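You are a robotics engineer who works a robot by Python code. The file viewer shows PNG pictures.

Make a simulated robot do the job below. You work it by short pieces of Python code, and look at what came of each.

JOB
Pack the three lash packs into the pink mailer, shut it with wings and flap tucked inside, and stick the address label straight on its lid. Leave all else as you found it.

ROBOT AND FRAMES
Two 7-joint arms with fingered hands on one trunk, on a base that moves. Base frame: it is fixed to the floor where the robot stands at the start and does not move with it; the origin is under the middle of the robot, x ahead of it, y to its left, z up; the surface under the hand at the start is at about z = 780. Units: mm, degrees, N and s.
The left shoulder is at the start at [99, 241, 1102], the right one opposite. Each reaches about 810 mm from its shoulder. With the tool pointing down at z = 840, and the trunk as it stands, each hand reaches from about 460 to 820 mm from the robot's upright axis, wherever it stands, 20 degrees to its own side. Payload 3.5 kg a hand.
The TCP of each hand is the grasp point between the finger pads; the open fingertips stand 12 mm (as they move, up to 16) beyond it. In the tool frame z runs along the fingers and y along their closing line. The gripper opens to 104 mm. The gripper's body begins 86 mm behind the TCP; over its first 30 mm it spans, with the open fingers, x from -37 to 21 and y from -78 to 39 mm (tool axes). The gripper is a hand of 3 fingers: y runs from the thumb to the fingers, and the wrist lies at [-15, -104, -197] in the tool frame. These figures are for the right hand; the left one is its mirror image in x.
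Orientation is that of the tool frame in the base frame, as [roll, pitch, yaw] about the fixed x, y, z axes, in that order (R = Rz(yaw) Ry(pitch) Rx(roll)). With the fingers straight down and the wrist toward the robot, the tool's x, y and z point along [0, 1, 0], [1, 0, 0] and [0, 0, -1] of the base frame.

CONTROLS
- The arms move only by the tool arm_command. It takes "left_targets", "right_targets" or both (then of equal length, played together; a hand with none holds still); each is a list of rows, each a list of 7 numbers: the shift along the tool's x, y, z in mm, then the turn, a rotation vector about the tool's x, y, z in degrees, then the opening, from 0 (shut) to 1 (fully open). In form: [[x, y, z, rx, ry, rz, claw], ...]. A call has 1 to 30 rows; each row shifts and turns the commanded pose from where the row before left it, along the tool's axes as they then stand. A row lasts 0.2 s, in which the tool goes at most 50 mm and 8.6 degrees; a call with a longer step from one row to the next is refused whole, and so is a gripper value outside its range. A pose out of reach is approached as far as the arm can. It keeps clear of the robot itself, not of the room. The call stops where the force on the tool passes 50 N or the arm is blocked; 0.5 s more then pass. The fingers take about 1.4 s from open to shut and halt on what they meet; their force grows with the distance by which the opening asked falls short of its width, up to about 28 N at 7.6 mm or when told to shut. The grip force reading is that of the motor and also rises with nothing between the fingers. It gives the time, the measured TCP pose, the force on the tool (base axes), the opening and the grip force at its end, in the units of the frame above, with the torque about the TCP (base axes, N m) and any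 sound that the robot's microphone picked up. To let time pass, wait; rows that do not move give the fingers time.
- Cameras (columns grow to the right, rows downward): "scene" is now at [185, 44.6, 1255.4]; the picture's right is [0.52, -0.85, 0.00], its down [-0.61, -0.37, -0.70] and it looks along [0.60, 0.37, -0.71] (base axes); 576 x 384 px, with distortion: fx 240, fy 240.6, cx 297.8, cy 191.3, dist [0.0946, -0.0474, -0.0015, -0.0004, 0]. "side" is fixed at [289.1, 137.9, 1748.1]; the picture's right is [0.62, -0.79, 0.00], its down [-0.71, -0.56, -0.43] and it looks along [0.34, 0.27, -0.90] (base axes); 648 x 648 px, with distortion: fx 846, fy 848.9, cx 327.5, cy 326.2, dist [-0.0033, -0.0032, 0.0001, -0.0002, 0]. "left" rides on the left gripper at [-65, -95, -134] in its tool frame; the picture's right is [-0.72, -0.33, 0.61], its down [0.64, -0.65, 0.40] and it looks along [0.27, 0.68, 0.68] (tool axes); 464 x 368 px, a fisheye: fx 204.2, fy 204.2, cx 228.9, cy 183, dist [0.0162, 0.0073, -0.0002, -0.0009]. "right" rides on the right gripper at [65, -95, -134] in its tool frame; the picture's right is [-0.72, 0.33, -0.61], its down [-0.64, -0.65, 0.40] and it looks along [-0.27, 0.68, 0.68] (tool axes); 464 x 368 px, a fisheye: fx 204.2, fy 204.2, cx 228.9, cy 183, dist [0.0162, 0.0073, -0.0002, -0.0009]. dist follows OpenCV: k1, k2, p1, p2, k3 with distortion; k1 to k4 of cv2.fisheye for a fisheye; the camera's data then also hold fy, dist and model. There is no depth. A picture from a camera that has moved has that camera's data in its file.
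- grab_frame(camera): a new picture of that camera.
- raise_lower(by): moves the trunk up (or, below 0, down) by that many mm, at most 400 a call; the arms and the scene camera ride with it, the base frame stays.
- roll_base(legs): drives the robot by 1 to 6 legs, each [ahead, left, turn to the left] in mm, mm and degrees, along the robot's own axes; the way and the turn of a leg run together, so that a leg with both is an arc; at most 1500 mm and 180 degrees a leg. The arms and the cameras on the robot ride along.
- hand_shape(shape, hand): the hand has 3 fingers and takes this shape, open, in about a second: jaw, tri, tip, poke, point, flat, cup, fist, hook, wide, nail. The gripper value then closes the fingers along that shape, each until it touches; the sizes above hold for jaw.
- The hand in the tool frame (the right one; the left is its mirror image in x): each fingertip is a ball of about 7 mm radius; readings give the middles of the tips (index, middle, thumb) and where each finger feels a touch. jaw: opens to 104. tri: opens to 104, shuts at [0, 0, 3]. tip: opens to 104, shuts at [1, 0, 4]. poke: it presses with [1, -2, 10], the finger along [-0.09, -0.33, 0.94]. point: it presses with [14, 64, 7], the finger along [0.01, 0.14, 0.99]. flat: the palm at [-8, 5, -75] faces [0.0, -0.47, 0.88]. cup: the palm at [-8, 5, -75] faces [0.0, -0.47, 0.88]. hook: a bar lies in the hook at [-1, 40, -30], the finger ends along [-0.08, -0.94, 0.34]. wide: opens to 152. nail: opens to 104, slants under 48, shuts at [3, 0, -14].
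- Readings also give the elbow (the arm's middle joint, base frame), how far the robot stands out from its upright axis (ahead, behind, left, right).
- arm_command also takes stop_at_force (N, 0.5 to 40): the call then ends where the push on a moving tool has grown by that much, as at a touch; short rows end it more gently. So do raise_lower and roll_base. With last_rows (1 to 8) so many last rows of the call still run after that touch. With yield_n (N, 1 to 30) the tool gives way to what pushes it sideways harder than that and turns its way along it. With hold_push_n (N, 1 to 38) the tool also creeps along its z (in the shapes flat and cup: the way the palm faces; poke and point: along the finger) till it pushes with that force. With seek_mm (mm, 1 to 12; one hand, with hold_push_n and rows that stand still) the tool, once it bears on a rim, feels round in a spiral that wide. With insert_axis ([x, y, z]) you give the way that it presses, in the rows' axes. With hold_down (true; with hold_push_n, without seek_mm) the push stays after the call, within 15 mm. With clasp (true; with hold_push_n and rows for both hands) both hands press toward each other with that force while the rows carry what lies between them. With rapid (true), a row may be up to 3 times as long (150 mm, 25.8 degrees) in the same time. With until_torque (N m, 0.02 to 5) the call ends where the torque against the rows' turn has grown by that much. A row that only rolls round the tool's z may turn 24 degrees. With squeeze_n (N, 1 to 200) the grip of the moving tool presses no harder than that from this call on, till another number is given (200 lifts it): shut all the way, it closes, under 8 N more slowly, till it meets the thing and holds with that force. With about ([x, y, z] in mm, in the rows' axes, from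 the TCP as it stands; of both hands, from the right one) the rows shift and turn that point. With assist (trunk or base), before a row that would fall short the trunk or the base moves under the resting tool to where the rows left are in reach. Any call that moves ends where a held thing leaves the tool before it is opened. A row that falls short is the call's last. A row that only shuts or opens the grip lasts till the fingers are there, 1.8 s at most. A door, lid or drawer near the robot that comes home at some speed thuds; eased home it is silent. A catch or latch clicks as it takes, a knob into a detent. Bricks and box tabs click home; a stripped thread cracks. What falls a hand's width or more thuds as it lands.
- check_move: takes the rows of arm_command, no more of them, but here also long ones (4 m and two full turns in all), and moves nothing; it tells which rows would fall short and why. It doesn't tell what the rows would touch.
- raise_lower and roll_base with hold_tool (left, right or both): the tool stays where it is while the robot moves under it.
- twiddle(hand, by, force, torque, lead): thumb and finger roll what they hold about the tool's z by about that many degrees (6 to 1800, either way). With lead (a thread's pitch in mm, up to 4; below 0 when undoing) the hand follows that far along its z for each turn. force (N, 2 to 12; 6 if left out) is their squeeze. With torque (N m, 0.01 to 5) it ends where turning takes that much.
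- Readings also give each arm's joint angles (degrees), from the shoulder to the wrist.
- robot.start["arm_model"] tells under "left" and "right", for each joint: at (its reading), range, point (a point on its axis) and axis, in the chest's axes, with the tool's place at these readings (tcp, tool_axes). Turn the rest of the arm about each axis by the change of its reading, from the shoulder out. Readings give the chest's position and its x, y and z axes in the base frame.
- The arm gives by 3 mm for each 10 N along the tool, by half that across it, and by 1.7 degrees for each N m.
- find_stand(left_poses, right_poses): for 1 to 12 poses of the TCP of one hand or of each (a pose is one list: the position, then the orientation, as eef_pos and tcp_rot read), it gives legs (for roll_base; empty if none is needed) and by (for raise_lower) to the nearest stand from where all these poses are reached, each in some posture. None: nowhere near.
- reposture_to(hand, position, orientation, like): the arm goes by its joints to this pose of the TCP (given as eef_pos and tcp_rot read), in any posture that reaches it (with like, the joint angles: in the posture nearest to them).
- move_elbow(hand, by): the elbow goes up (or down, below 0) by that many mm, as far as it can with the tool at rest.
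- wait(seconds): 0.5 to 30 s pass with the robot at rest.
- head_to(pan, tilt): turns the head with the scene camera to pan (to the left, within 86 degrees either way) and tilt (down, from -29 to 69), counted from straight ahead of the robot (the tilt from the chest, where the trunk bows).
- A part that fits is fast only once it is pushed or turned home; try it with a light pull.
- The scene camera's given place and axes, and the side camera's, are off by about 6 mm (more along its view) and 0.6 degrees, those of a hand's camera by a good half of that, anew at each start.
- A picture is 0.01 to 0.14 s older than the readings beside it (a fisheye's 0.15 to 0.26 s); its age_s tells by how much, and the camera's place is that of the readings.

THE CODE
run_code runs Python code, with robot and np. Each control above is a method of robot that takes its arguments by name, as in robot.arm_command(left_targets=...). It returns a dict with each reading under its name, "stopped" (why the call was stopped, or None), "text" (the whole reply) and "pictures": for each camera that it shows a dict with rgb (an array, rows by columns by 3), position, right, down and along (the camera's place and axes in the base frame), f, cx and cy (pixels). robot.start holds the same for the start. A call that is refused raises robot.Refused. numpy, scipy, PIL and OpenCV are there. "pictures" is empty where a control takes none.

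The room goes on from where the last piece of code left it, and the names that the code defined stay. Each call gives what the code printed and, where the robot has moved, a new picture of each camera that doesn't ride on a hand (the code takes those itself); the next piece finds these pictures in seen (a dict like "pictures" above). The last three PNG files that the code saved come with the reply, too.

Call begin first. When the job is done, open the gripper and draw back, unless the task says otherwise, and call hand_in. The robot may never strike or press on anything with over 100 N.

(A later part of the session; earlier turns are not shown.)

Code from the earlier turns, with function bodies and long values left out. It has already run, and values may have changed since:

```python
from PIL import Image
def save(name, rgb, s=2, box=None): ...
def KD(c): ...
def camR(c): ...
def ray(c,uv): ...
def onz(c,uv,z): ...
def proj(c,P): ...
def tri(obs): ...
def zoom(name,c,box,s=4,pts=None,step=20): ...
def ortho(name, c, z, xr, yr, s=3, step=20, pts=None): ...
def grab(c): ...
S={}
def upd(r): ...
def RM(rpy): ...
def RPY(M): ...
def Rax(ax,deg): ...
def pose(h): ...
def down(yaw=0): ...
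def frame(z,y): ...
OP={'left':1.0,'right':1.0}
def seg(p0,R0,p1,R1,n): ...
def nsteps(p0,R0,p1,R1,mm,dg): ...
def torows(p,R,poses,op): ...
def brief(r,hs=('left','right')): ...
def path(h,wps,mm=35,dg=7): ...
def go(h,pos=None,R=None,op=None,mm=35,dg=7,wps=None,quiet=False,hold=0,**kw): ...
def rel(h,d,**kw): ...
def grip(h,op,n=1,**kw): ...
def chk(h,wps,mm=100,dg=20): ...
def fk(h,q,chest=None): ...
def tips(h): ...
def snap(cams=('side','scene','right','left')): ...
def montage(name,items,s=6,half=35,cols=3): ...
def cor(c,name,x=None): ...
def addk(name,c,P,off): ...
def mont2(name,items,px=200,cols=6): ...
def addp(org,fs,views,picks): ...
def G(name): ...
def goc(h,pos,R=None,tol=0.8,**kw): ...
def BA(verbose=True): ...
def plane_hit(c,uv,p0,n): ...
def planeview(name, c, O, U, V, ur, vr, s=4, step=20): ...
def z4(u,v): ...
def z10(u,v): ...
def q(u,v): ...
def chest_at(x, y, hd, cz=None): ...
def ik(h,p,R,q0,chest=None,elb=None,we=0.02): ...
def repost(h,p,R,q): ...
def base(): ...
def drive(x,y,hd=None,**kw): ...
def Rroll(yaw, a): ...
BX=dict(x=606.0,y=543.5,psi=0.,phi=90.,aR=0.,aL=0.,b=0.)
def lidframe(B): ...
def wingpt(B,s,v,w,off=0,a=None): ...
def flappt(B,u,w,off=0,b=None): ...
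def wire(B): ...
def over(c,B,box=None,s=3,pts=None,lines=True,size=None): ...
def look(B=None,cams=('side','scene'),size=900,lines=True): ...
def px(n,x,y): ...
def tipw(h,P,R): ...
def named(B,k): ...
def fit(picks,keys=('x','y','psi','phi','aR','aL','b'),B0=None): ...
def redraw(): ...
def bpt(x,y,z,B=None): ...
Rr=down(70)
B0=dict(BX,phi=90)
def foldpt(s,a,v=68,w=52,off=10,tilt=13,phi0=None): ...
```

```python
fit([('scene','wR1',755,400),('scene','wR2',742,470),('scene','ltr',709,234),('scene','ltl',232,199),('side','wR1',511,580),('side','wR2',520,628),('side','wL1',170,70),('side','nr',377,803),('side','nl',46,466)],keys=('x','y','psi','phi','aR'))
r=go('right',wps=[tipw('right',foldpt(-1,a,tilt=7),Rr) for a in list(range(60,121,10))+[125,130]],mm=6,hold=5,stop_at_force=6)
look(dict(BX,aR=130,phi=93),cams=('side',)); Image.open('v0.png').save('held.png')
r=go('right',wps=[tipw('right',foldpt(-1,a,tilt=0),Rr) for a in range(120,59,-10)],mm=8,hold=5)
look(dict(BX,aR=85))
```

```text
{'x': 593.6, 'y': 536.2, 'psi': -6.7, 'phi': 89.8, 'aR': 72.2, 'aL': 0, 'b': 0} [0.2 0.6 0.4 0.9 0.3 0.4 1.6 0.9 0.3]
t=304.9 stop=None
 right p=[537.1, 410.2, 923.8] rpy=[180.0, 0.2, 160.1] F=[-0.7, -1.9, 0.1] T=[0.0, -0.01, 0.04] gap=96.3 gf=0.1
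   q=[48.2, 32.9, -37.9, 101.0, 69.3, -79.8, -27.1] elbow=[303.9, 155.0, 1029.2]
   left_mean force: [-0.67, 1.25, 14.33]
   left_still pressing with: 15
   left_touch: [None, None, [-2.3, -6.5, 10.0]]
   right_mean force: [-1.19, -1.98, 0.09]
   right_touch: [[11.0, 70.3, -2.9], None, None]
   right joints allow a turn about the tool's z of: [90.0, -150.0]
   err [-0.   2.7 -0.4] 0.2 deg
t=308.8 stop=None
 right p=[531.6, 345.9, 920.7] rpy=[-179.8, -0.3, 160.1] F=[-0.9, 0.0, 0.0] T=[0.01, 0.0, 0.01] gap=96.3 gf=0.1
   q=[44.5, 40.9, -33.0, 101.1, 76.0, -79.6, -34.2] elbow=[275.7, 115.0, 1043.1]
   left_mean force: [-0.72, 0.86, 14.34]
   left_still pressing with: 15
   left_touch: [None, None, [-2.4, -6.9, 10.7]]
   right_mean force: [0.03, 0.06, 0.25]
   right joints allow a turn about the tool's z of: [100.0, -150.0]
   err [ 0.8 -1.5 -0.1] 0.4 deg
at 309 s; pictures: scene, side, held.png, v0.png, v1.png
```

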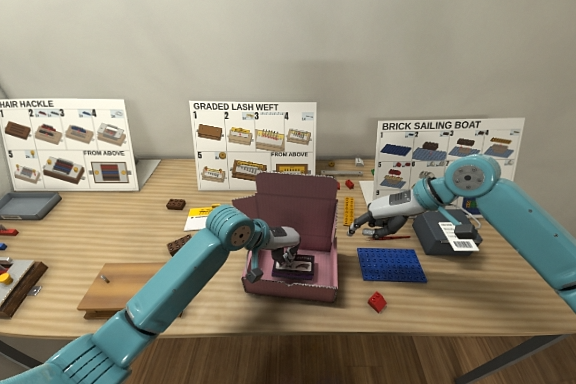

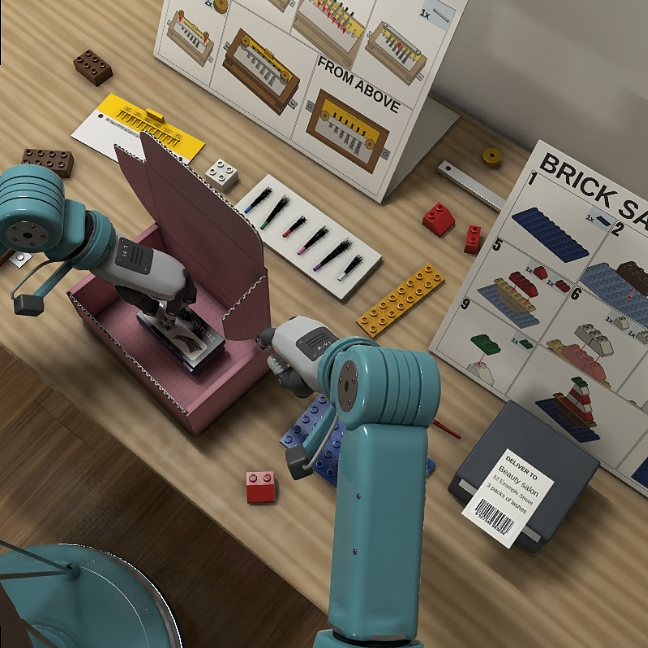

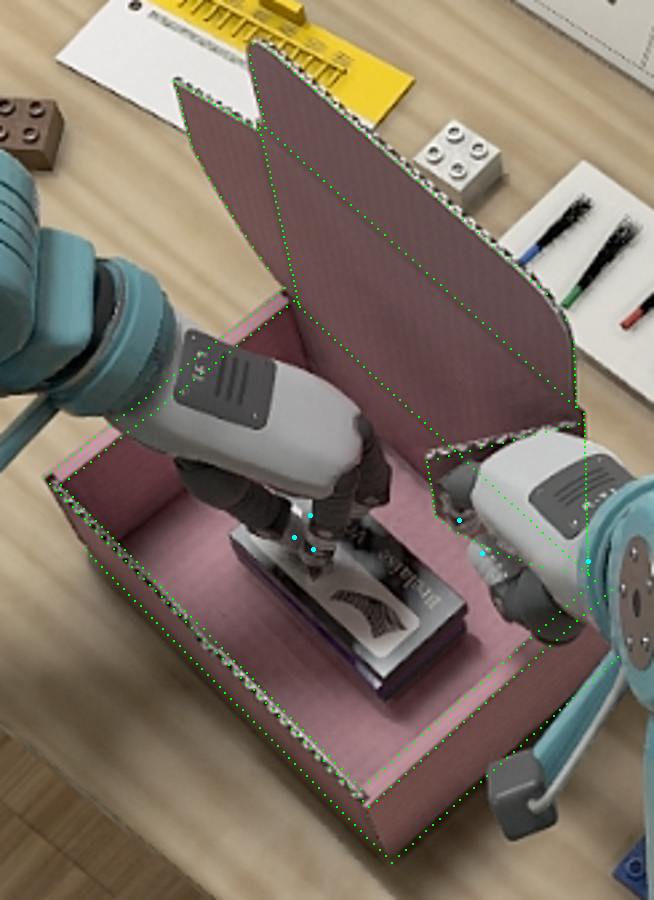

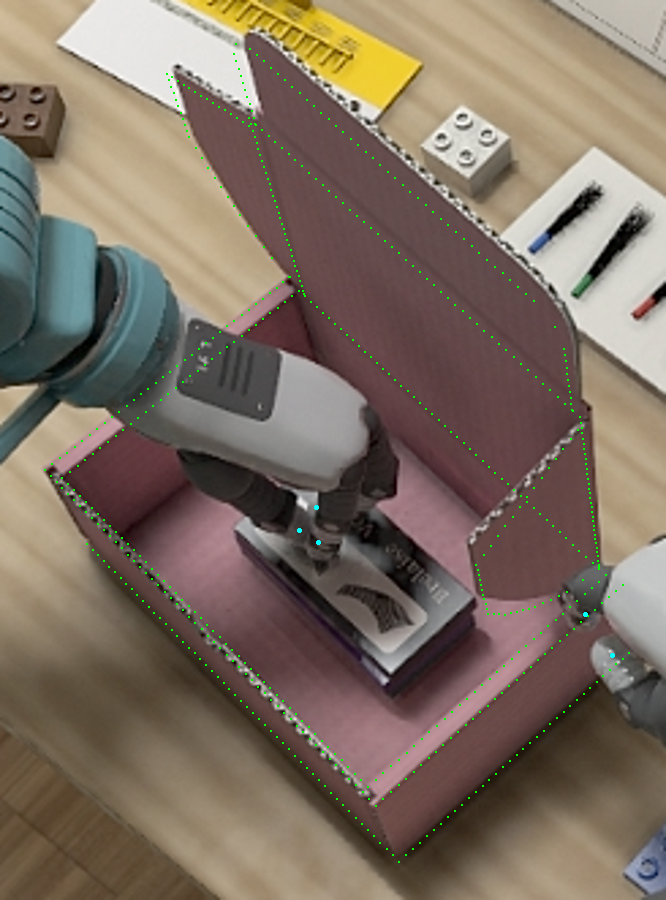

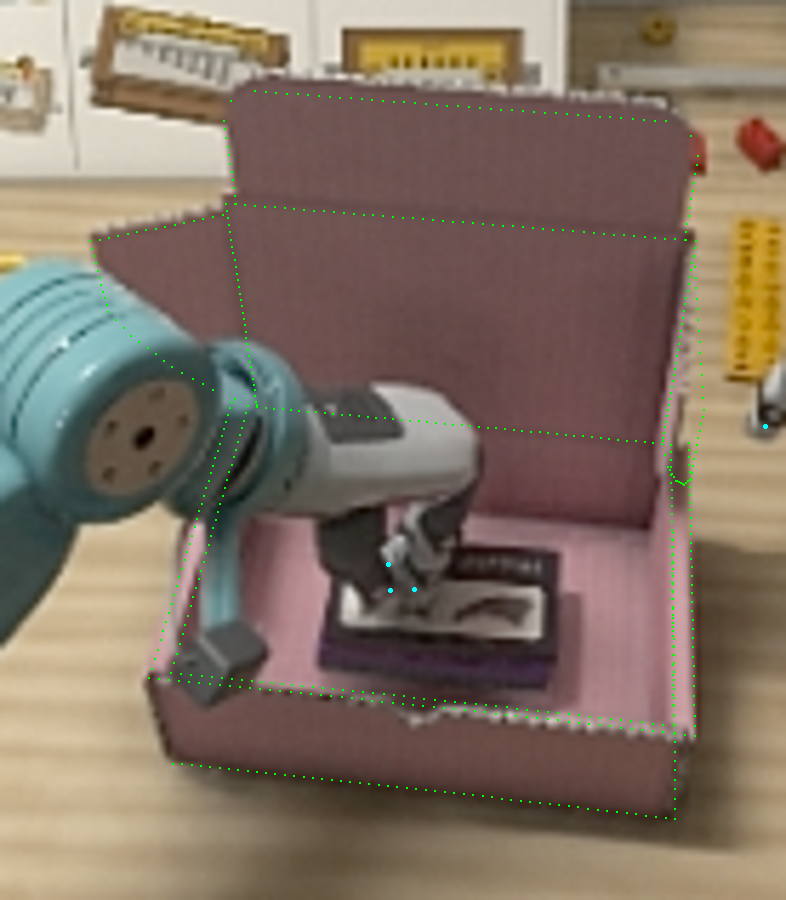

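```python
fit([('scene','wR1',678,410),('scene','ltr',693,233),('scene','ltl',224,198),('side','wR1',470,543),('side','wR2',482,594),('side','wL1',175,71),('side','nr',374,803),('side','nl',46,470)],keys=('x','y','psi','phi','aR'))
r=go('right',wps=[tipw('right',(500,330,940),Rr)],mm=20,quiet=True)
r=go('left',wps=[(pose('left')[0]+np.array([0,0,8]),None)],mm=3,quiet=True)
r=go('left',wps=[(bpt(-75,20,900),None),((480,720,950),down(-65)),((520,820,960),down(-75))],mm=20,op=0.3)
r=upd(robot.hand_shape(shape='point',hand='left')); OP['left']=1.0
r=upd(robot.hand_shape(shape='jaw',hand='right')); OP['right']=1.0
r=grip('right',0,squeeze_n=4)
Rpin=down(35)
r=go('right',wps=[((440,400,930),down(50)),(bpt(-130,-20,910),Rpin),(bpt(-76,-15,880),Rpin),(bpt(-72,-15,836),Rpin)],mm=15)
r=go('right',bpt(-72,-15,820),Rpin,mm=2,stop_at_force=2.5)
r=grip('right',0,n=6,hold_push_n=14,hold_down=True)
look()
```

```text
{'x': 594.4, 'y': 536.4, 'psi': -6.7, 'phi': 91.4, 'aR': 91.9, 'aL': 0, 'b': 0} [2.4 0.4 0.7 0.5 1.4 1.2 1.1 0.5]
t=315.2 stop=None
 left p=[519.4, 821.6, 959.0] rpy=[179.8, 0.0, 14.7] F=[0.2, 0.1, 0.4] T=[-0.01, -0.02, -0.01] gap=29.5 gf=0.1
   q=[38.5, 42.5, -11.5, 99.1, 81.3, -96.6, -48.0] elbow=[260.8, 980.9, 1033.5]
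   left joints allow a turn about the tool's z of: [140.0, -110.0]
   err [-0.6  1.6 -1. ] 0.4 deg
t=322.3 stop=None
 right p=[490.7, 267.4, 939.2] rpy=[-179.9, -0.1, 159.7] F=[0.4, 0.0, 0.0] T=[-0.02, 0.02, 0.0] gap=0.4 gf=3.9
   q=[35.0, 55.6, -22.8, 108.0, 87.2, -78.9, -39.7] elbow=[222.7, 56.8, 1061.5]
   left_mean force: [-0.16, 0.03, 0.01]
   right_mean force: [0.02, -0.11, 0.01]
   right joints allow a turn about the tool's z of: [110.0, -160.0]
t=328.3 stop=None
 right p=[520.0, 530.3, 837.2] rpy=[-179.9, -0.2, 125.2] F=[-0.1, -0.2, -0.2] T=[0.0, -0.01, 0.01] gap=0.4 gf=4.1
   q=[38.1, 15.5, -51.6, 102.9, 22.1, -74.4, 21.3] elbow=[284.8, 243.3, 968.1]
   right joints allow a turn about the tool's z of: [70.0, -130.0]
   err [-1.1  0.4  1.2] 0.3 deg
t=330.3 stop=stopped in row 7 (right hand): the force on the tool changed by as much as was asked; the commanded pose now lies on the row's line, as far along as the tool got
 right p=[521.0, 528.8, 828.2] rpy=[-179.9, -0.2, 125.2] F=[0.5, -0.6, 0.1] T=[-0.02, -0.01, -0.02] gap=0.4 gf=4.0
   q=[37.3, 15.7, -51.8, 101.8, 21.6, -72.6, 21.0] elbow=[279.2, 239.5, 966.0]
   right joints allow a turn about the tool's z of: [70.0, -120.0]
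   stopped in row 7 (right hand): the force on the tool changed by as much as was asked; the commanded pose now lies on the row's line, as far along as the tool got
   err [-0.1 -1.1  8.2] 0.3 deg
t=331.6 stop=None
 right p=[521.0, 529.0, 827.8] rpy=[179.9, -0.1, 125.2] F=[-3.4, -1.5, 13.4] T=[-0.1, 0.18, -0.02] gap=0.4 gf=3.8
   q=[37.3, 15.5, -51.7, 101.3, 21.7, -72.2, 20.8] elbow=[276.5, 240.0, 966.7]
   left_mean force: [-0.18, 0.25, 0.0]
   right_mean force: [-2.09, -2.03, 12.94]
   right_still pressing with: 14
   right_touch: [None, None, [2.8, -8.9, 9.8]]
   right joints allow a turn about the tool's z of: [70.0, -120.0]
at 332 s; pictures: scene, side, v0.png, v1.png
```

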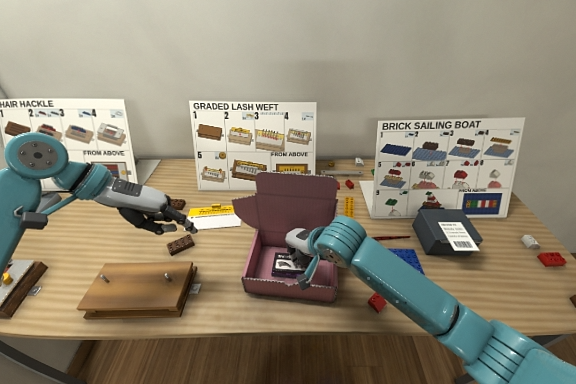

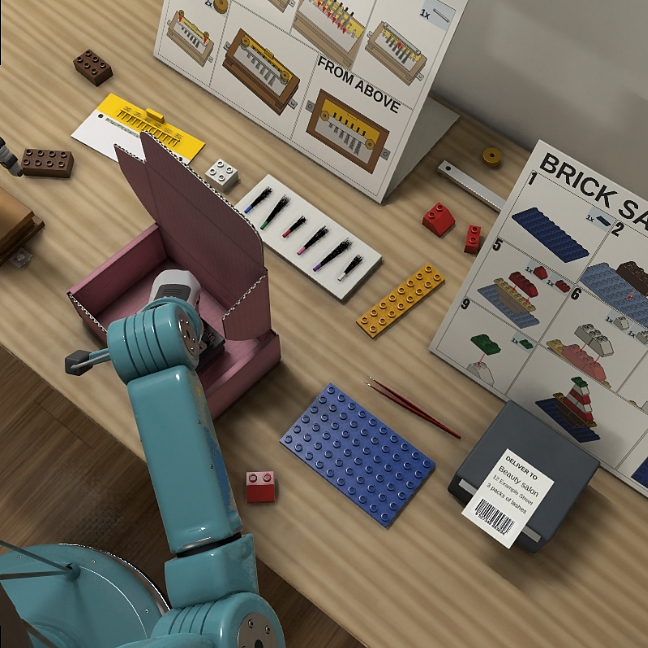

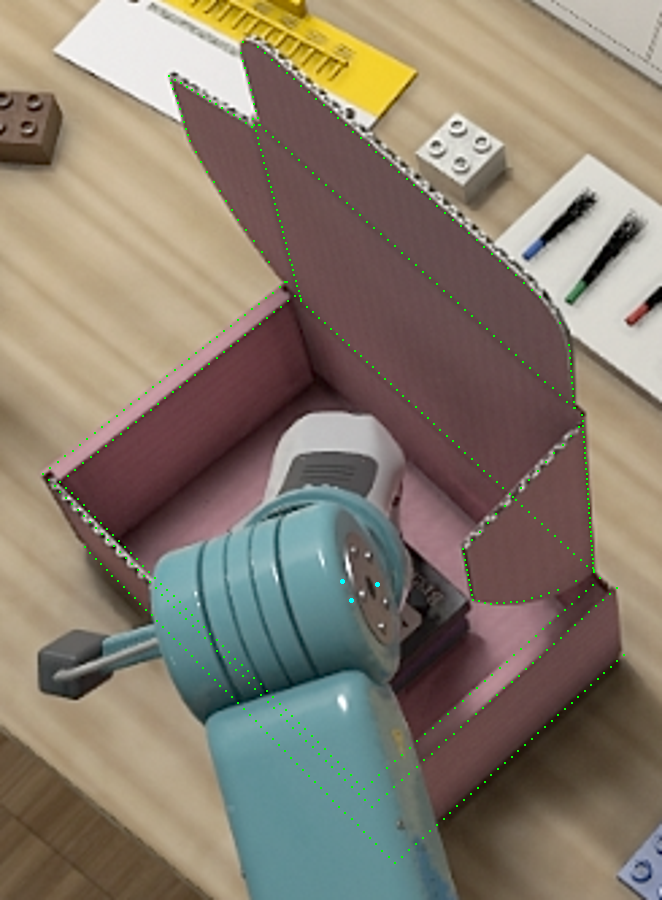

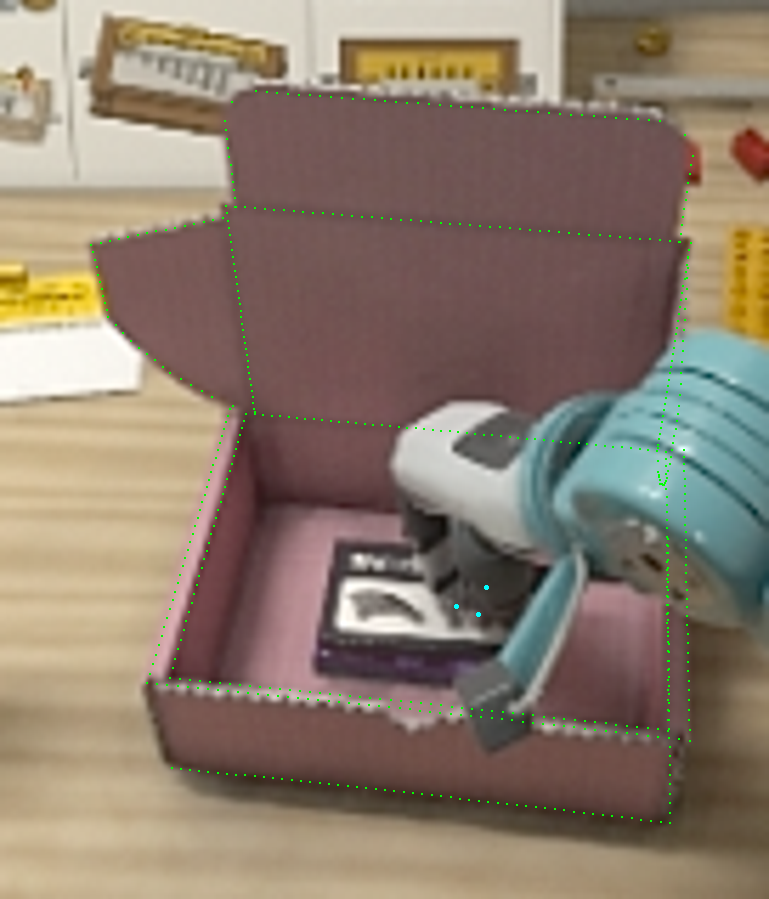

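```python
Rl=down(-83)
print(S['left_fingertips'])
r=go('left',wps=[tipw('left',wingpt(BX,1,75,105,25,0),Rl),tipw('left',wingpt(BX,1,70,52,20,0),Rl)],mm=15)
print(S['left_fingertips'],tips('left')[0],wingpt(BX,1,70,52,20,0))
for A,t in ((range(0,51,5),13),(range(55,101,5),11),(range(105,131,5),7)):
    r=go('left',wps=[tipw('left',foldpt(1,a,tilt=t),Rl) for a in A],mm=5,hold=4,stop_at_force=8)
    if r['stopped']: break
look(dict(BX,aL=130,phi=94),cams=('scene',)); Image.open('v0.png').save('held.png')
if not r['stopped']: r=go('left',wps=[tipw('left',foldpt(1,a,tilt=0),Rl) for a in range(120,49,-10)],mm=8,hold=5)
look(dict(BX,aL=92))
```

```text
[[-14.0, 63.2, -0.2], [10.0, -6.9, -56.7], [-16.9, 30.6, -26.7]]
t=335.5 stop=None
 left p=[642.6, 741.9, 922.7] rpy=[179.9, 0.0, 7.2] F=[-0.1, 0.7, 0.1] T=[0.01, 0.01, 0.0] gap=0.0 gf=0.0
   q=[63.4, 20.9, -27.2, 54.9, 70.3, -91.7, -68.9] elbow=[368.8, 876.9, 1076.5]
   right_still pressing with: 14
   right_touch: [None, None, [2.7, -7.8, 10.6]]
   left joints allow a turn about the tool's z of: [20.0, -190.0]
   err [ 2.4 -2.8  0.3] 0.2 deg
[[-14.0, 63.2, -0.2], [10.0, -6.9, -56.7], [-16.9, 30.6, -26.7]] [636.6 677.4 923. ] [633.3 681.4 923. ]
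t=339.9 stop=None
 left p=[576.7, 745.6, 915.8] rpy=[-179.9, 0.0, 7.0] F=[2.5, 0.3, -0.5] T=[0.04, -0.02, 0.08] gap=95.9 gf=0.0
   q=[49.3, 28.4, -23.7, 81.3, 72.9, -93.8, -57.6] elbow=[318.1, 913.2, 1029.1]
   left_mean force: [2.06, 0.76, -0.15]
   left_touch: [[-19.1, 67.2, 4.8], None, None]
   right_mean force: [-2.51, -1.95, 13.77]
   right_still pressing with: 14
   right_touch: [None, None, [2.8, -7.2, 9.7]]
   left joints allow a turn about the tool's z of: [120.0, -160.0]
   err [ 0.4  4.4 -0.6] 0.1 deg
t=343.1 stop=None
 left p=[563.4, 701.6, 925.1] rpy=[180.0, 0.0, 6.8] F=[1.3, 1.7, -0.7] T=[0.0, 0.01, 0.03] gap=0.0 gf=0.1
   q=[48.9, 25.3, -25.9, 86.9, 70.7, -93.4, -50.7] elbow=[322.4, 896.4, 1023.7]
   left_mean force: [0.51, 1.97, -0.41]
   left_touch: [[-11.4, 68.5, -2.4], None, None]
   right_mean force: [-1.99, -1.81, 13.45]
   right_still pressing with: 14
   right_touch: [None, None, [3.2, -8.4, 10.2]]
   left joints allow a turn about the tool's z of: [130.0, -140.0]
   err [-0.7 -0.5  1.3] 0.2 deg
t=345.3 stop=None
 left p=[570.2, 673.4, 925.4] rpy=[180.0, 0.0, 6.6] F=[-2.1, 1.6, 0.2] T=[-0.03, -0.02, -0.04] gap=0.0 gf=0.2
   q=[50.6, 22.0, -28.0, 85.1, 68.7, -92.3, -49.3] elbow=[332.1, 879.8, 1021.3]
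   left_mean force: [-0.5, 2.24, 0.15]
   left_touch: [[-11.2, 70.0, 0.4], None, None]
   right_mean force: [-1.86, -1.44, 13.31]
   right_still pressing with: 14
   right_touch: [None, None, [3.2, -8.7, 9.8]]
   left joints allow a turn about the tool's z of: [120.0, -140.0]
   err [-0.6 -1.1  0.1] 0.4 deg
t=349.6 stop=None
 left p=[586.2, 738.3, 919.8] rpy=[180.0, 0.0, 7.1] F=[0.9, -0.1, -0.9] T=[0.04, 0.01, -0.01] gap=0.0 gf=0.0
   q=[51.5, 27.1, -24.7, 78.6, 72.5, -93.4, -57.9] elbow=[328.3, 905.8, 1035.0]
   left_mean force: [0.08, -0.24, 0.14]
   right_mean force: [-2.0, -1.31, 13.51]
   right_still pressing with: 14
   right_touch: [None, None, [2.8, -7.6, 10.0]]
   left joints allow a turn about the tool's z of: [80.0, -160.0]
   err [ 0.3 -1.8 -1.9] 0.1 deg
at 350 s; pictures: scene, side, held.png, v0.png, v1.png
```

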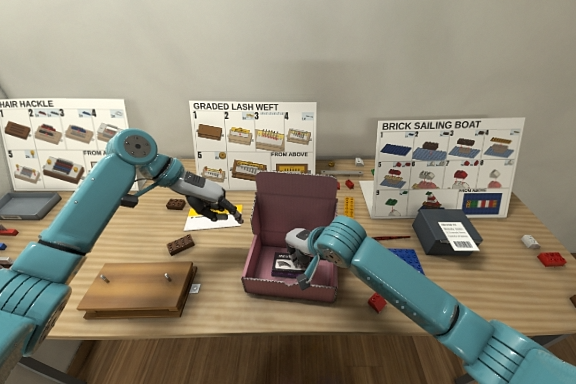

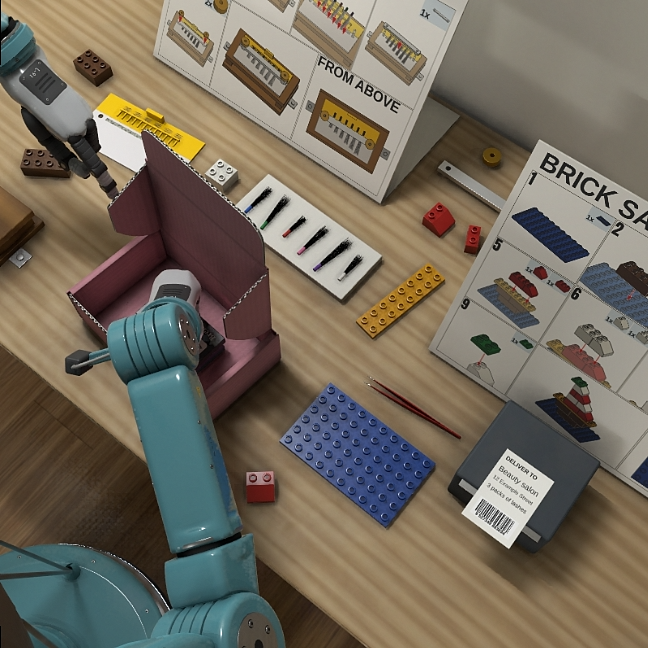

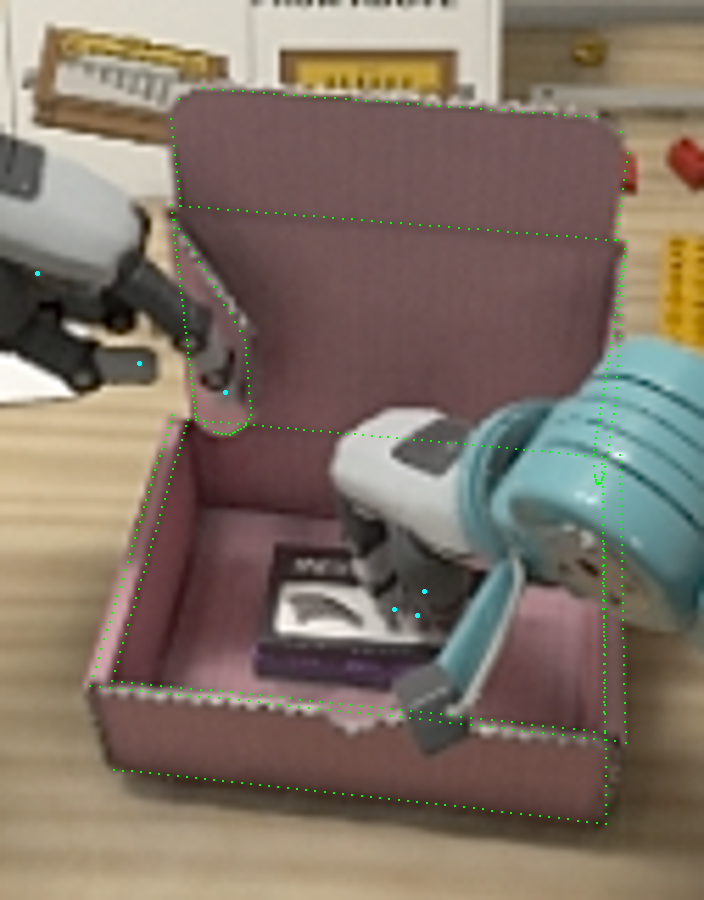

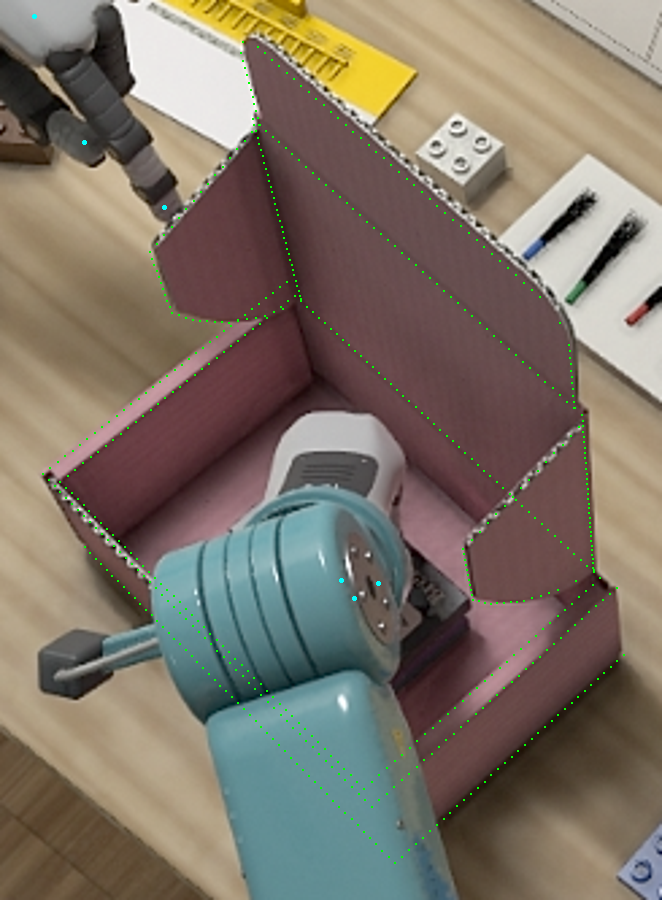

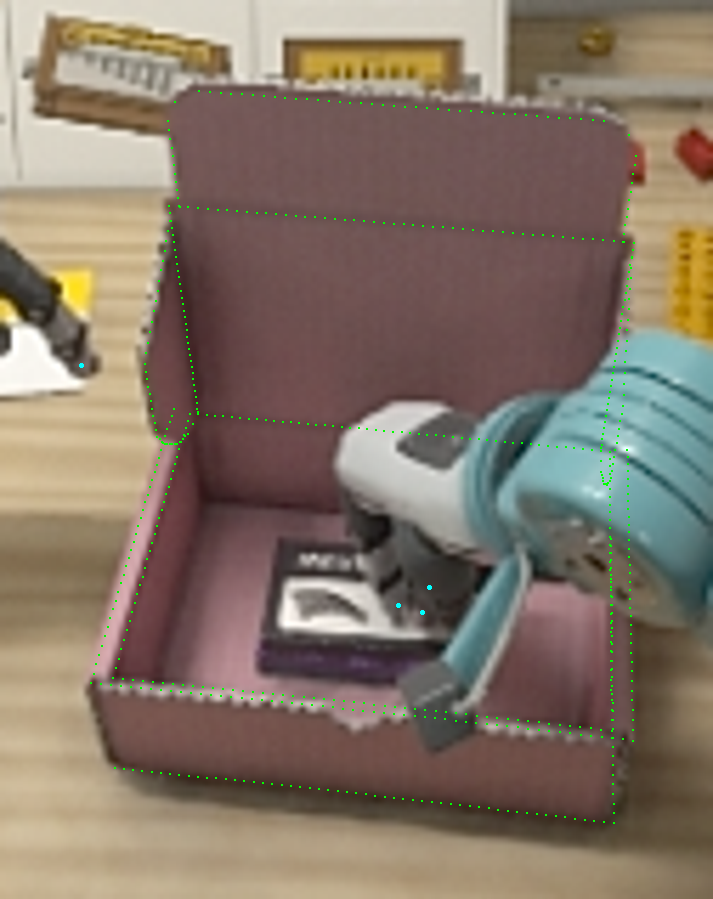

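```python
BX.update(aL=91,aR=91.5,phi=91.5)
r=go('left',(600,850,960),down(-83),mm=20,quiet=True)
r=go('right',wps=[(pose('right')[0]+np.array([0,0,8]),None)],mm=3,quiet=True)
r=go('right',wps=[(bpt(-85,-15,890),None),(bpt(-140,-15,930),down(10)),(bpt(-140,-10,1000),down(0))],mm=15,op=0.35)
r=upd(robot.raise_lower(by=90)); brief(r); print(S['chest position'])
def flapgrip(b,tilt,u=0,w=43,lag=0,dz=0,B=None):
    B=dict(B or BX); B['phi']=B['phi']-tilt
    P=flappt(B,u,w,1.5,b); ang=b+90-B['phi']-lag
    R=Rax([0,0,1],B['psi'])@Rax([0,1,0],-ang)@down(0)
    return P-R@np.array([0,0,3.5])+np.array([0,0,dz]),R
p0,R0=flapgrip(0,0)
chk('right',[(p0+np.array([0,0,50]),R0),(p0,R0)]+[flapgrip(b,8,lag=8) for b in (30,60,85)])
r=go('right',wps=[(bpt(-100,0,1095),R0),(p0+np.array([0,0,50]),R0)],mm=20)
r=goc('right',p0,R0,mm=8)
r=upd(robot.head_to(pan=0,tilt=45))
look(cams=('side','scene','left'))
```

```text
t=355.6 stop=None
 right p=[453.2, 542.6, 1002.1] rpy=[179.6, -0.1, 89.5] F=[0.6, -0.1, -0.1] T=[0.02, 0.02, -0.01] gap=37.4 gf=0.0
   q=[76.9, 11.4, -75.9, 123.6, 38.5, -115.6, 92.4] elbow=[399.2, 266.0, 1117.7]
   right joints allow a turn about the tool's z of: [80.0, -250.0]
   err [-1.  -0.2  2.1] 0.6 deg
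t=357.3 stop=None
 left p=[599.6, 852.4, 1050.8] rpy=[180.0, 0.1, 7.1] F=[0.1, -0.2, -0.8] T=[0.02, 0.0, -0.03] gap=0.0 gf=0.1
   q=[59.8, 30.7, -18.0, 56.8, 72.0, -102.9, -75.2] elbow=[332.3, 927.3, 1179.5]
 right p=[454.6, 543.3, 1089.3] rpy=[179.7, -0.3, 89.7] F=[1.2, 0.0, -0.3] T=[0.0, -0.01, 0.01] gap=37.4 gf=0.1
   q=[67.8, 10.8, -70.6, 119.4, 32.2, -115.1, 83.3] elbow=[370.0, 268.1, 1182.7]
[75.2, 540.8, 1304.3]
every row is in reach
right fingertips at the last pose, as now bent (base frame): [[540.0, 548.0, 1013.0], [538.0, 531.0, 1013.0], [532.0, 542.0, 962.0]]
t=359.6 stop=None
 right p=[599.6, 534.6, 1085.5] rpy=[-178.5, 0.2, 83.5] F=[0.7, 0.1, 0.1] T=[-0.01, 0.0, 0.01] gap=37.4 gf=0.1
   q=[84.1, 9.8, -80.8, 84.5, 45.0, -89.5, 77.6] elbow=[390.0, 274.6, 1260.0]
   right joints allow a turn about the tool's z of: [70.0, -110.0]
   err [-1.  -1.1  1.6] 0.3 deg
t=361.8 stop=None
 right p=[603.2, 536.7, 1034.9] rpy=[-178.7, -0.4, 82.9] F=[-0.8, 0.8, -0.9] T=[0.0, 0.01, 0.02] gap=37.4 gf=0.1
   q=[79.6, 9.5, -84.4, 82.3, 41.1, -84.3, 80.1] elbow=[386.6, 278.0, 1235.1]
   right joints allow a turn about the tool's z of: [60.0, -110.0]
at 363 s; pictures: scene, side, v0.png, v1.png, v2.png
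```

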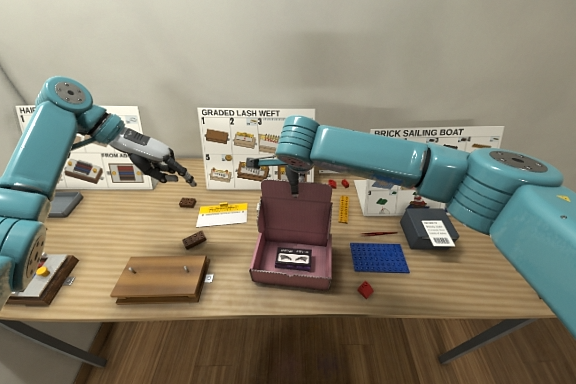

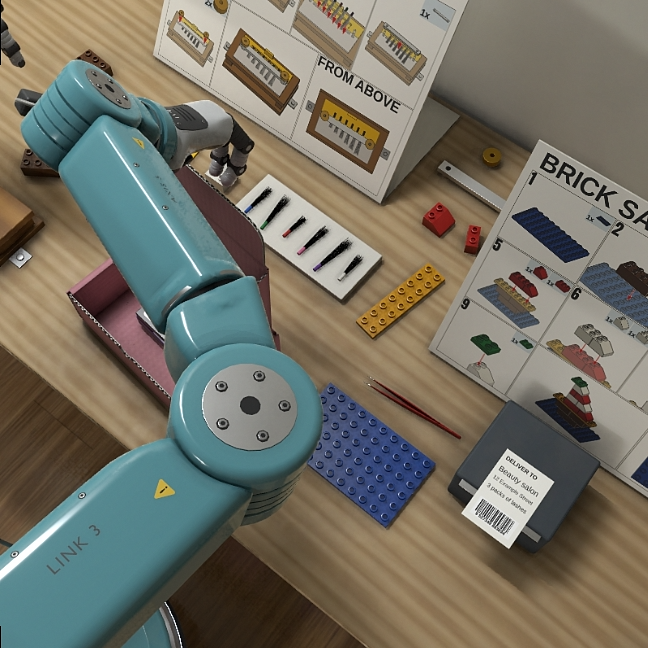

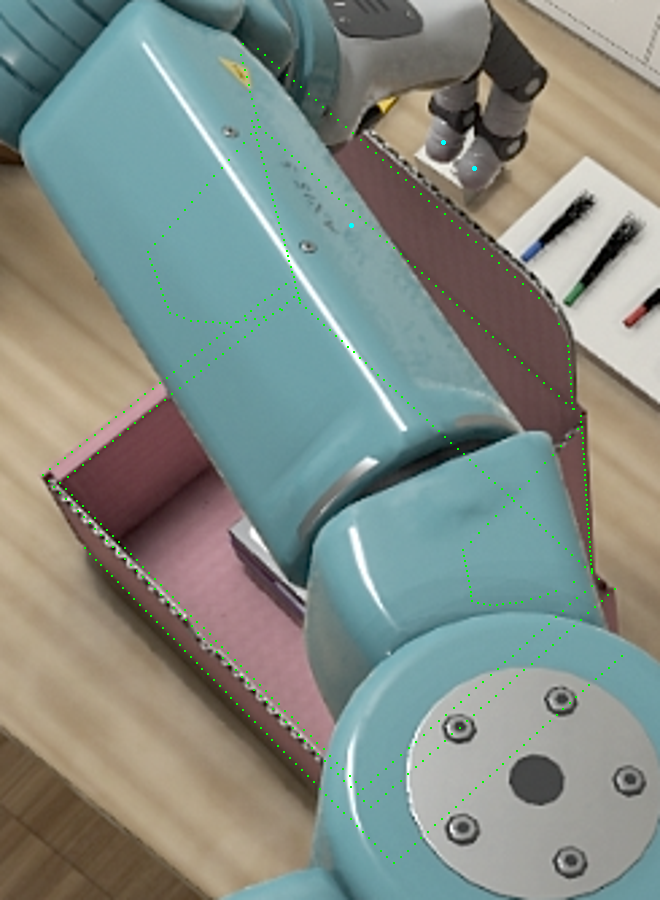

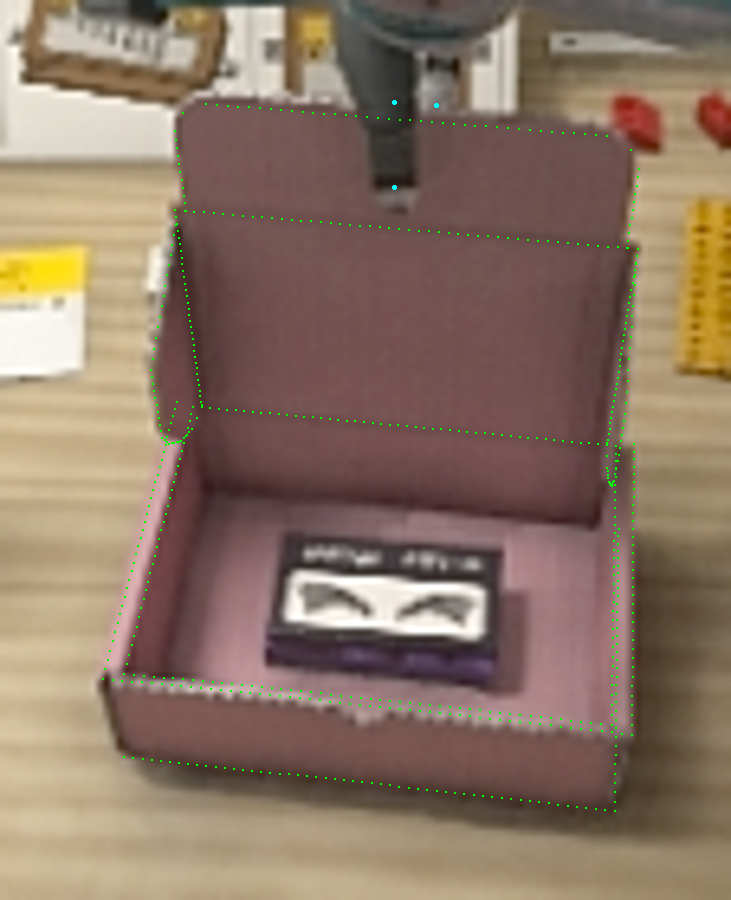

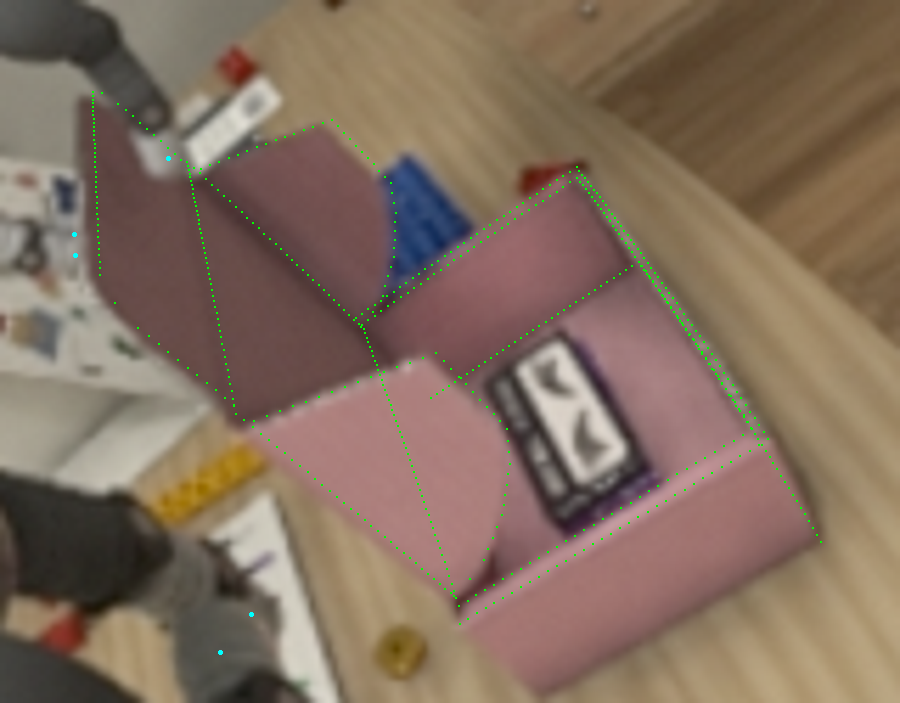

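```python
r=grip('right',0,squeeze_n=15); r=grip('right',0,n=3); print(S['right_fingertips'])
def tl(b): return 7*min(1,b/20)
r=go('right',wps=[flapgrip(b,tl(b),dz=-1.5*min(1,b/10)) for b in range(3,31,3)],mm=5,dg=5,hold=4,stop_at_force=18)
print(S['right_fingertips'])
look(dict(BX,phi=BX['phi']-7,b=30),cams=('scene','left'))
```

```text
t=364.8 stop=None
 right p=[603.3, 536.8, 1034.8] rpy=[-178.7, -0.4, 82.9] F=[0.1, -0.4, 0.2] T=[0.0, -0.01, -0.05] gap=0.0 gf=14.5
   q=[79.6, 9.4, -84.4, 82.3, 41.0, -84.3, 80.1] elbow=[386.6, 278.0, 1235.1]
   left_mean force: [-0.13, 0.05, 0.06]
   right_mean force: [0.1, 0.17, -0.07]
   right_touch: [[6.3, -4.5, 2.2], [-11.2, -5.0, 2.9], [-0.1, -6.8, 3.0]]
   right joints allow a turn about the tool's z of: [60.0, -110.0]
t=365.5 stop=None
 right p=[603.2, 536.9, 1034.8] rpy=[-178.7, -0.3, 82.9] F=[-0.2, -0.1, -0.6] T=[0.01, 0.0, 0.03] gap=0.0 gf=15.2
   q=[79.6, 9.4, -84.4, 82.2, 41.0, -84.3, 80.1] elbow=[386.6, 278.0, 1235.1]
   left_mean force: [0.17, 0.11, -0.22]
   right_mean force: [0.03, -0.1, 0.15]
   right_touch: [[4.1, -3.7, 3.5], [-11.2, -1.9, 3.0], [0.3, -6.9, 3.1]]
   right joints allow a turn about the tool's z of: [60.0, -110.0]
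[[5.0, -0.4, 2.8], [-10.6, 2.3, 3.1], [-0.4, -11.3, 2.8]]
t=369.7 stop=None
 right p=[553.3, 537.6, 1028.9] rpy=[144.5, 0.1, 83.3] F=[-2.9, -2.9, 10.0] T=[0.01, 0.1, 0.05] gap=0.0 gf=15.3
   q=[75.0, 9.2, -105.6, 104.8, -1.6, -102.1, 107.2] elbow=[377.1, 275.3, 1201.7]
   left_mean force: [0.19, 0.36, 0.0]
   right_mean force: [-2.32, -2.91, 10.28]
   right_touch: [[5.6, -3.8, 1.9], [-12.3, -1.0, 3.6], [-0.4, -6.1, 3.3]]
   right joints allow a turn about the tool's z of: [30.0, -110.0]
   err [-2.7 -3.3  4.8] 0.1 deg
[[5.5, 1.3, 4.1], [-11.8, 2.6, 4.0], [-0.7, -9.8, 1.3]]
at 370 s; pictures: scene, side, v0.png, v1.png
```

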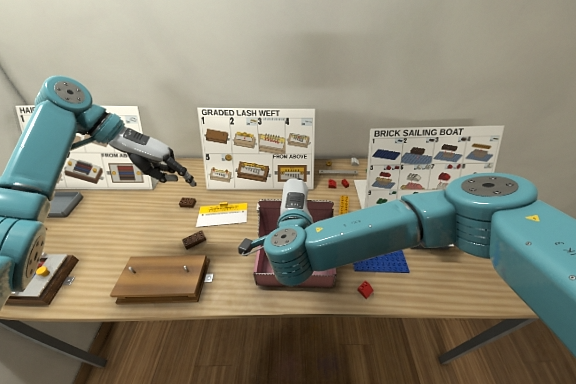

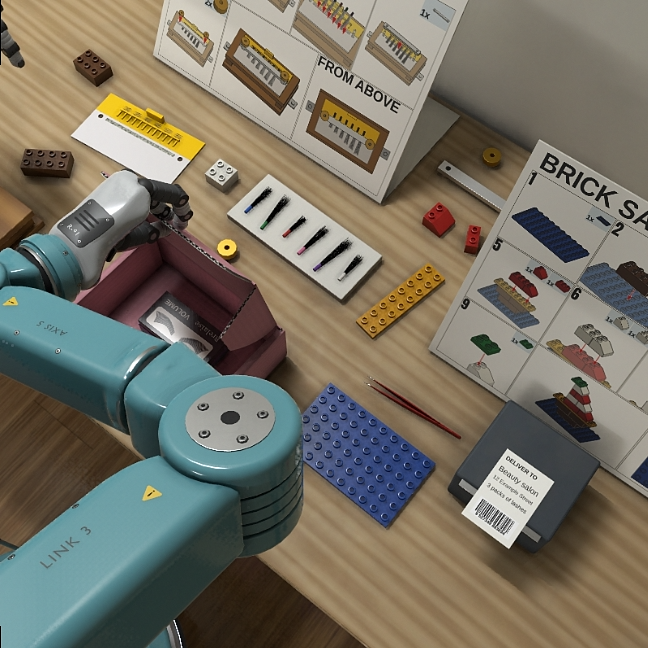

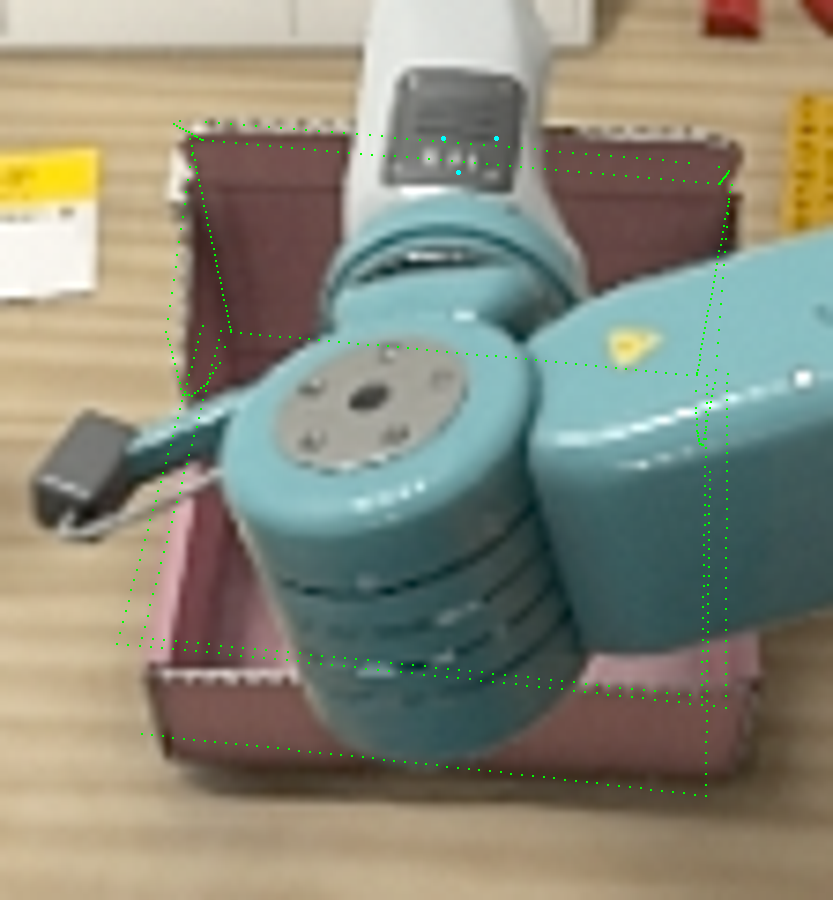

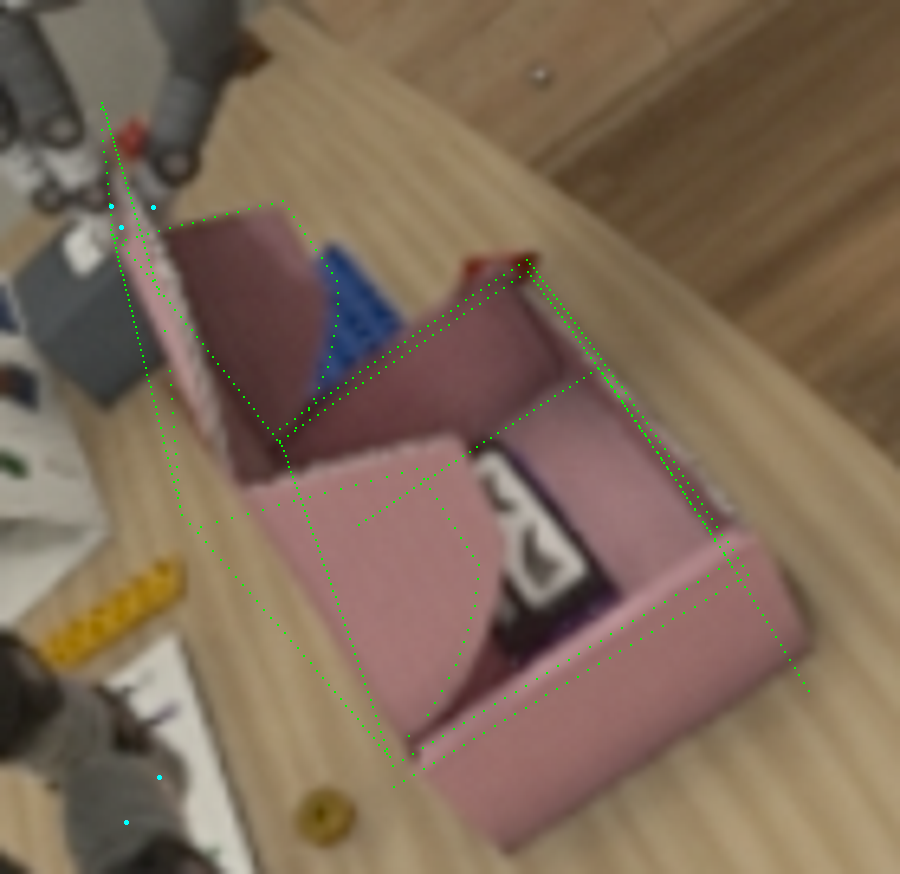

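```python
Bs=dict(BX)
fit([('scene','nl',146,664),('scene','nr',757,678),('scene','ltl',183,190),('scene','ltr',742,194),('scene','fL',190,137),('scene','fR',738,150),
('left','wL1',457,435),('left','ltl',243,487),('left','wR1',278,200),('left','nl',750,535),('left','nlb',812,640),('left','nr',520,268)],keys=('x','y','psi','phi','b'),B0=dict(BX,phi=80,b=10))
O,ev,n,ey,Rz=lidframe(BX)
T=tips('right'); d=ev*np.cos(np.radians(BX['b']))+n*np.sin(np.radians(BX['b'])); o=np.cross(ey,d)
for t in T: q_=t-(O+ev*134); print(q_@ey,q_@d,q_@o)
redraw()
```

```text
{'x': 594.1, 'y': 535.6, 'psi': -1.8, 'phi': 80.3, 'aR': 91.5, 'aL': 91, 'b': 16.4} [1.  1.1 1.4 0.6 0.3 0.5 0.8 2.4 1.3 0.7 2.2 3.3]
5.899084655511823 42.892043058713114 5.0119259455857
-11.42164921717003 43.881794273884715 4.961224428873243
0.6252790782239426 44.06736435090516 -6.832718185543307
at 370 s; pictures: v0.png, v1.png, v2.png
```

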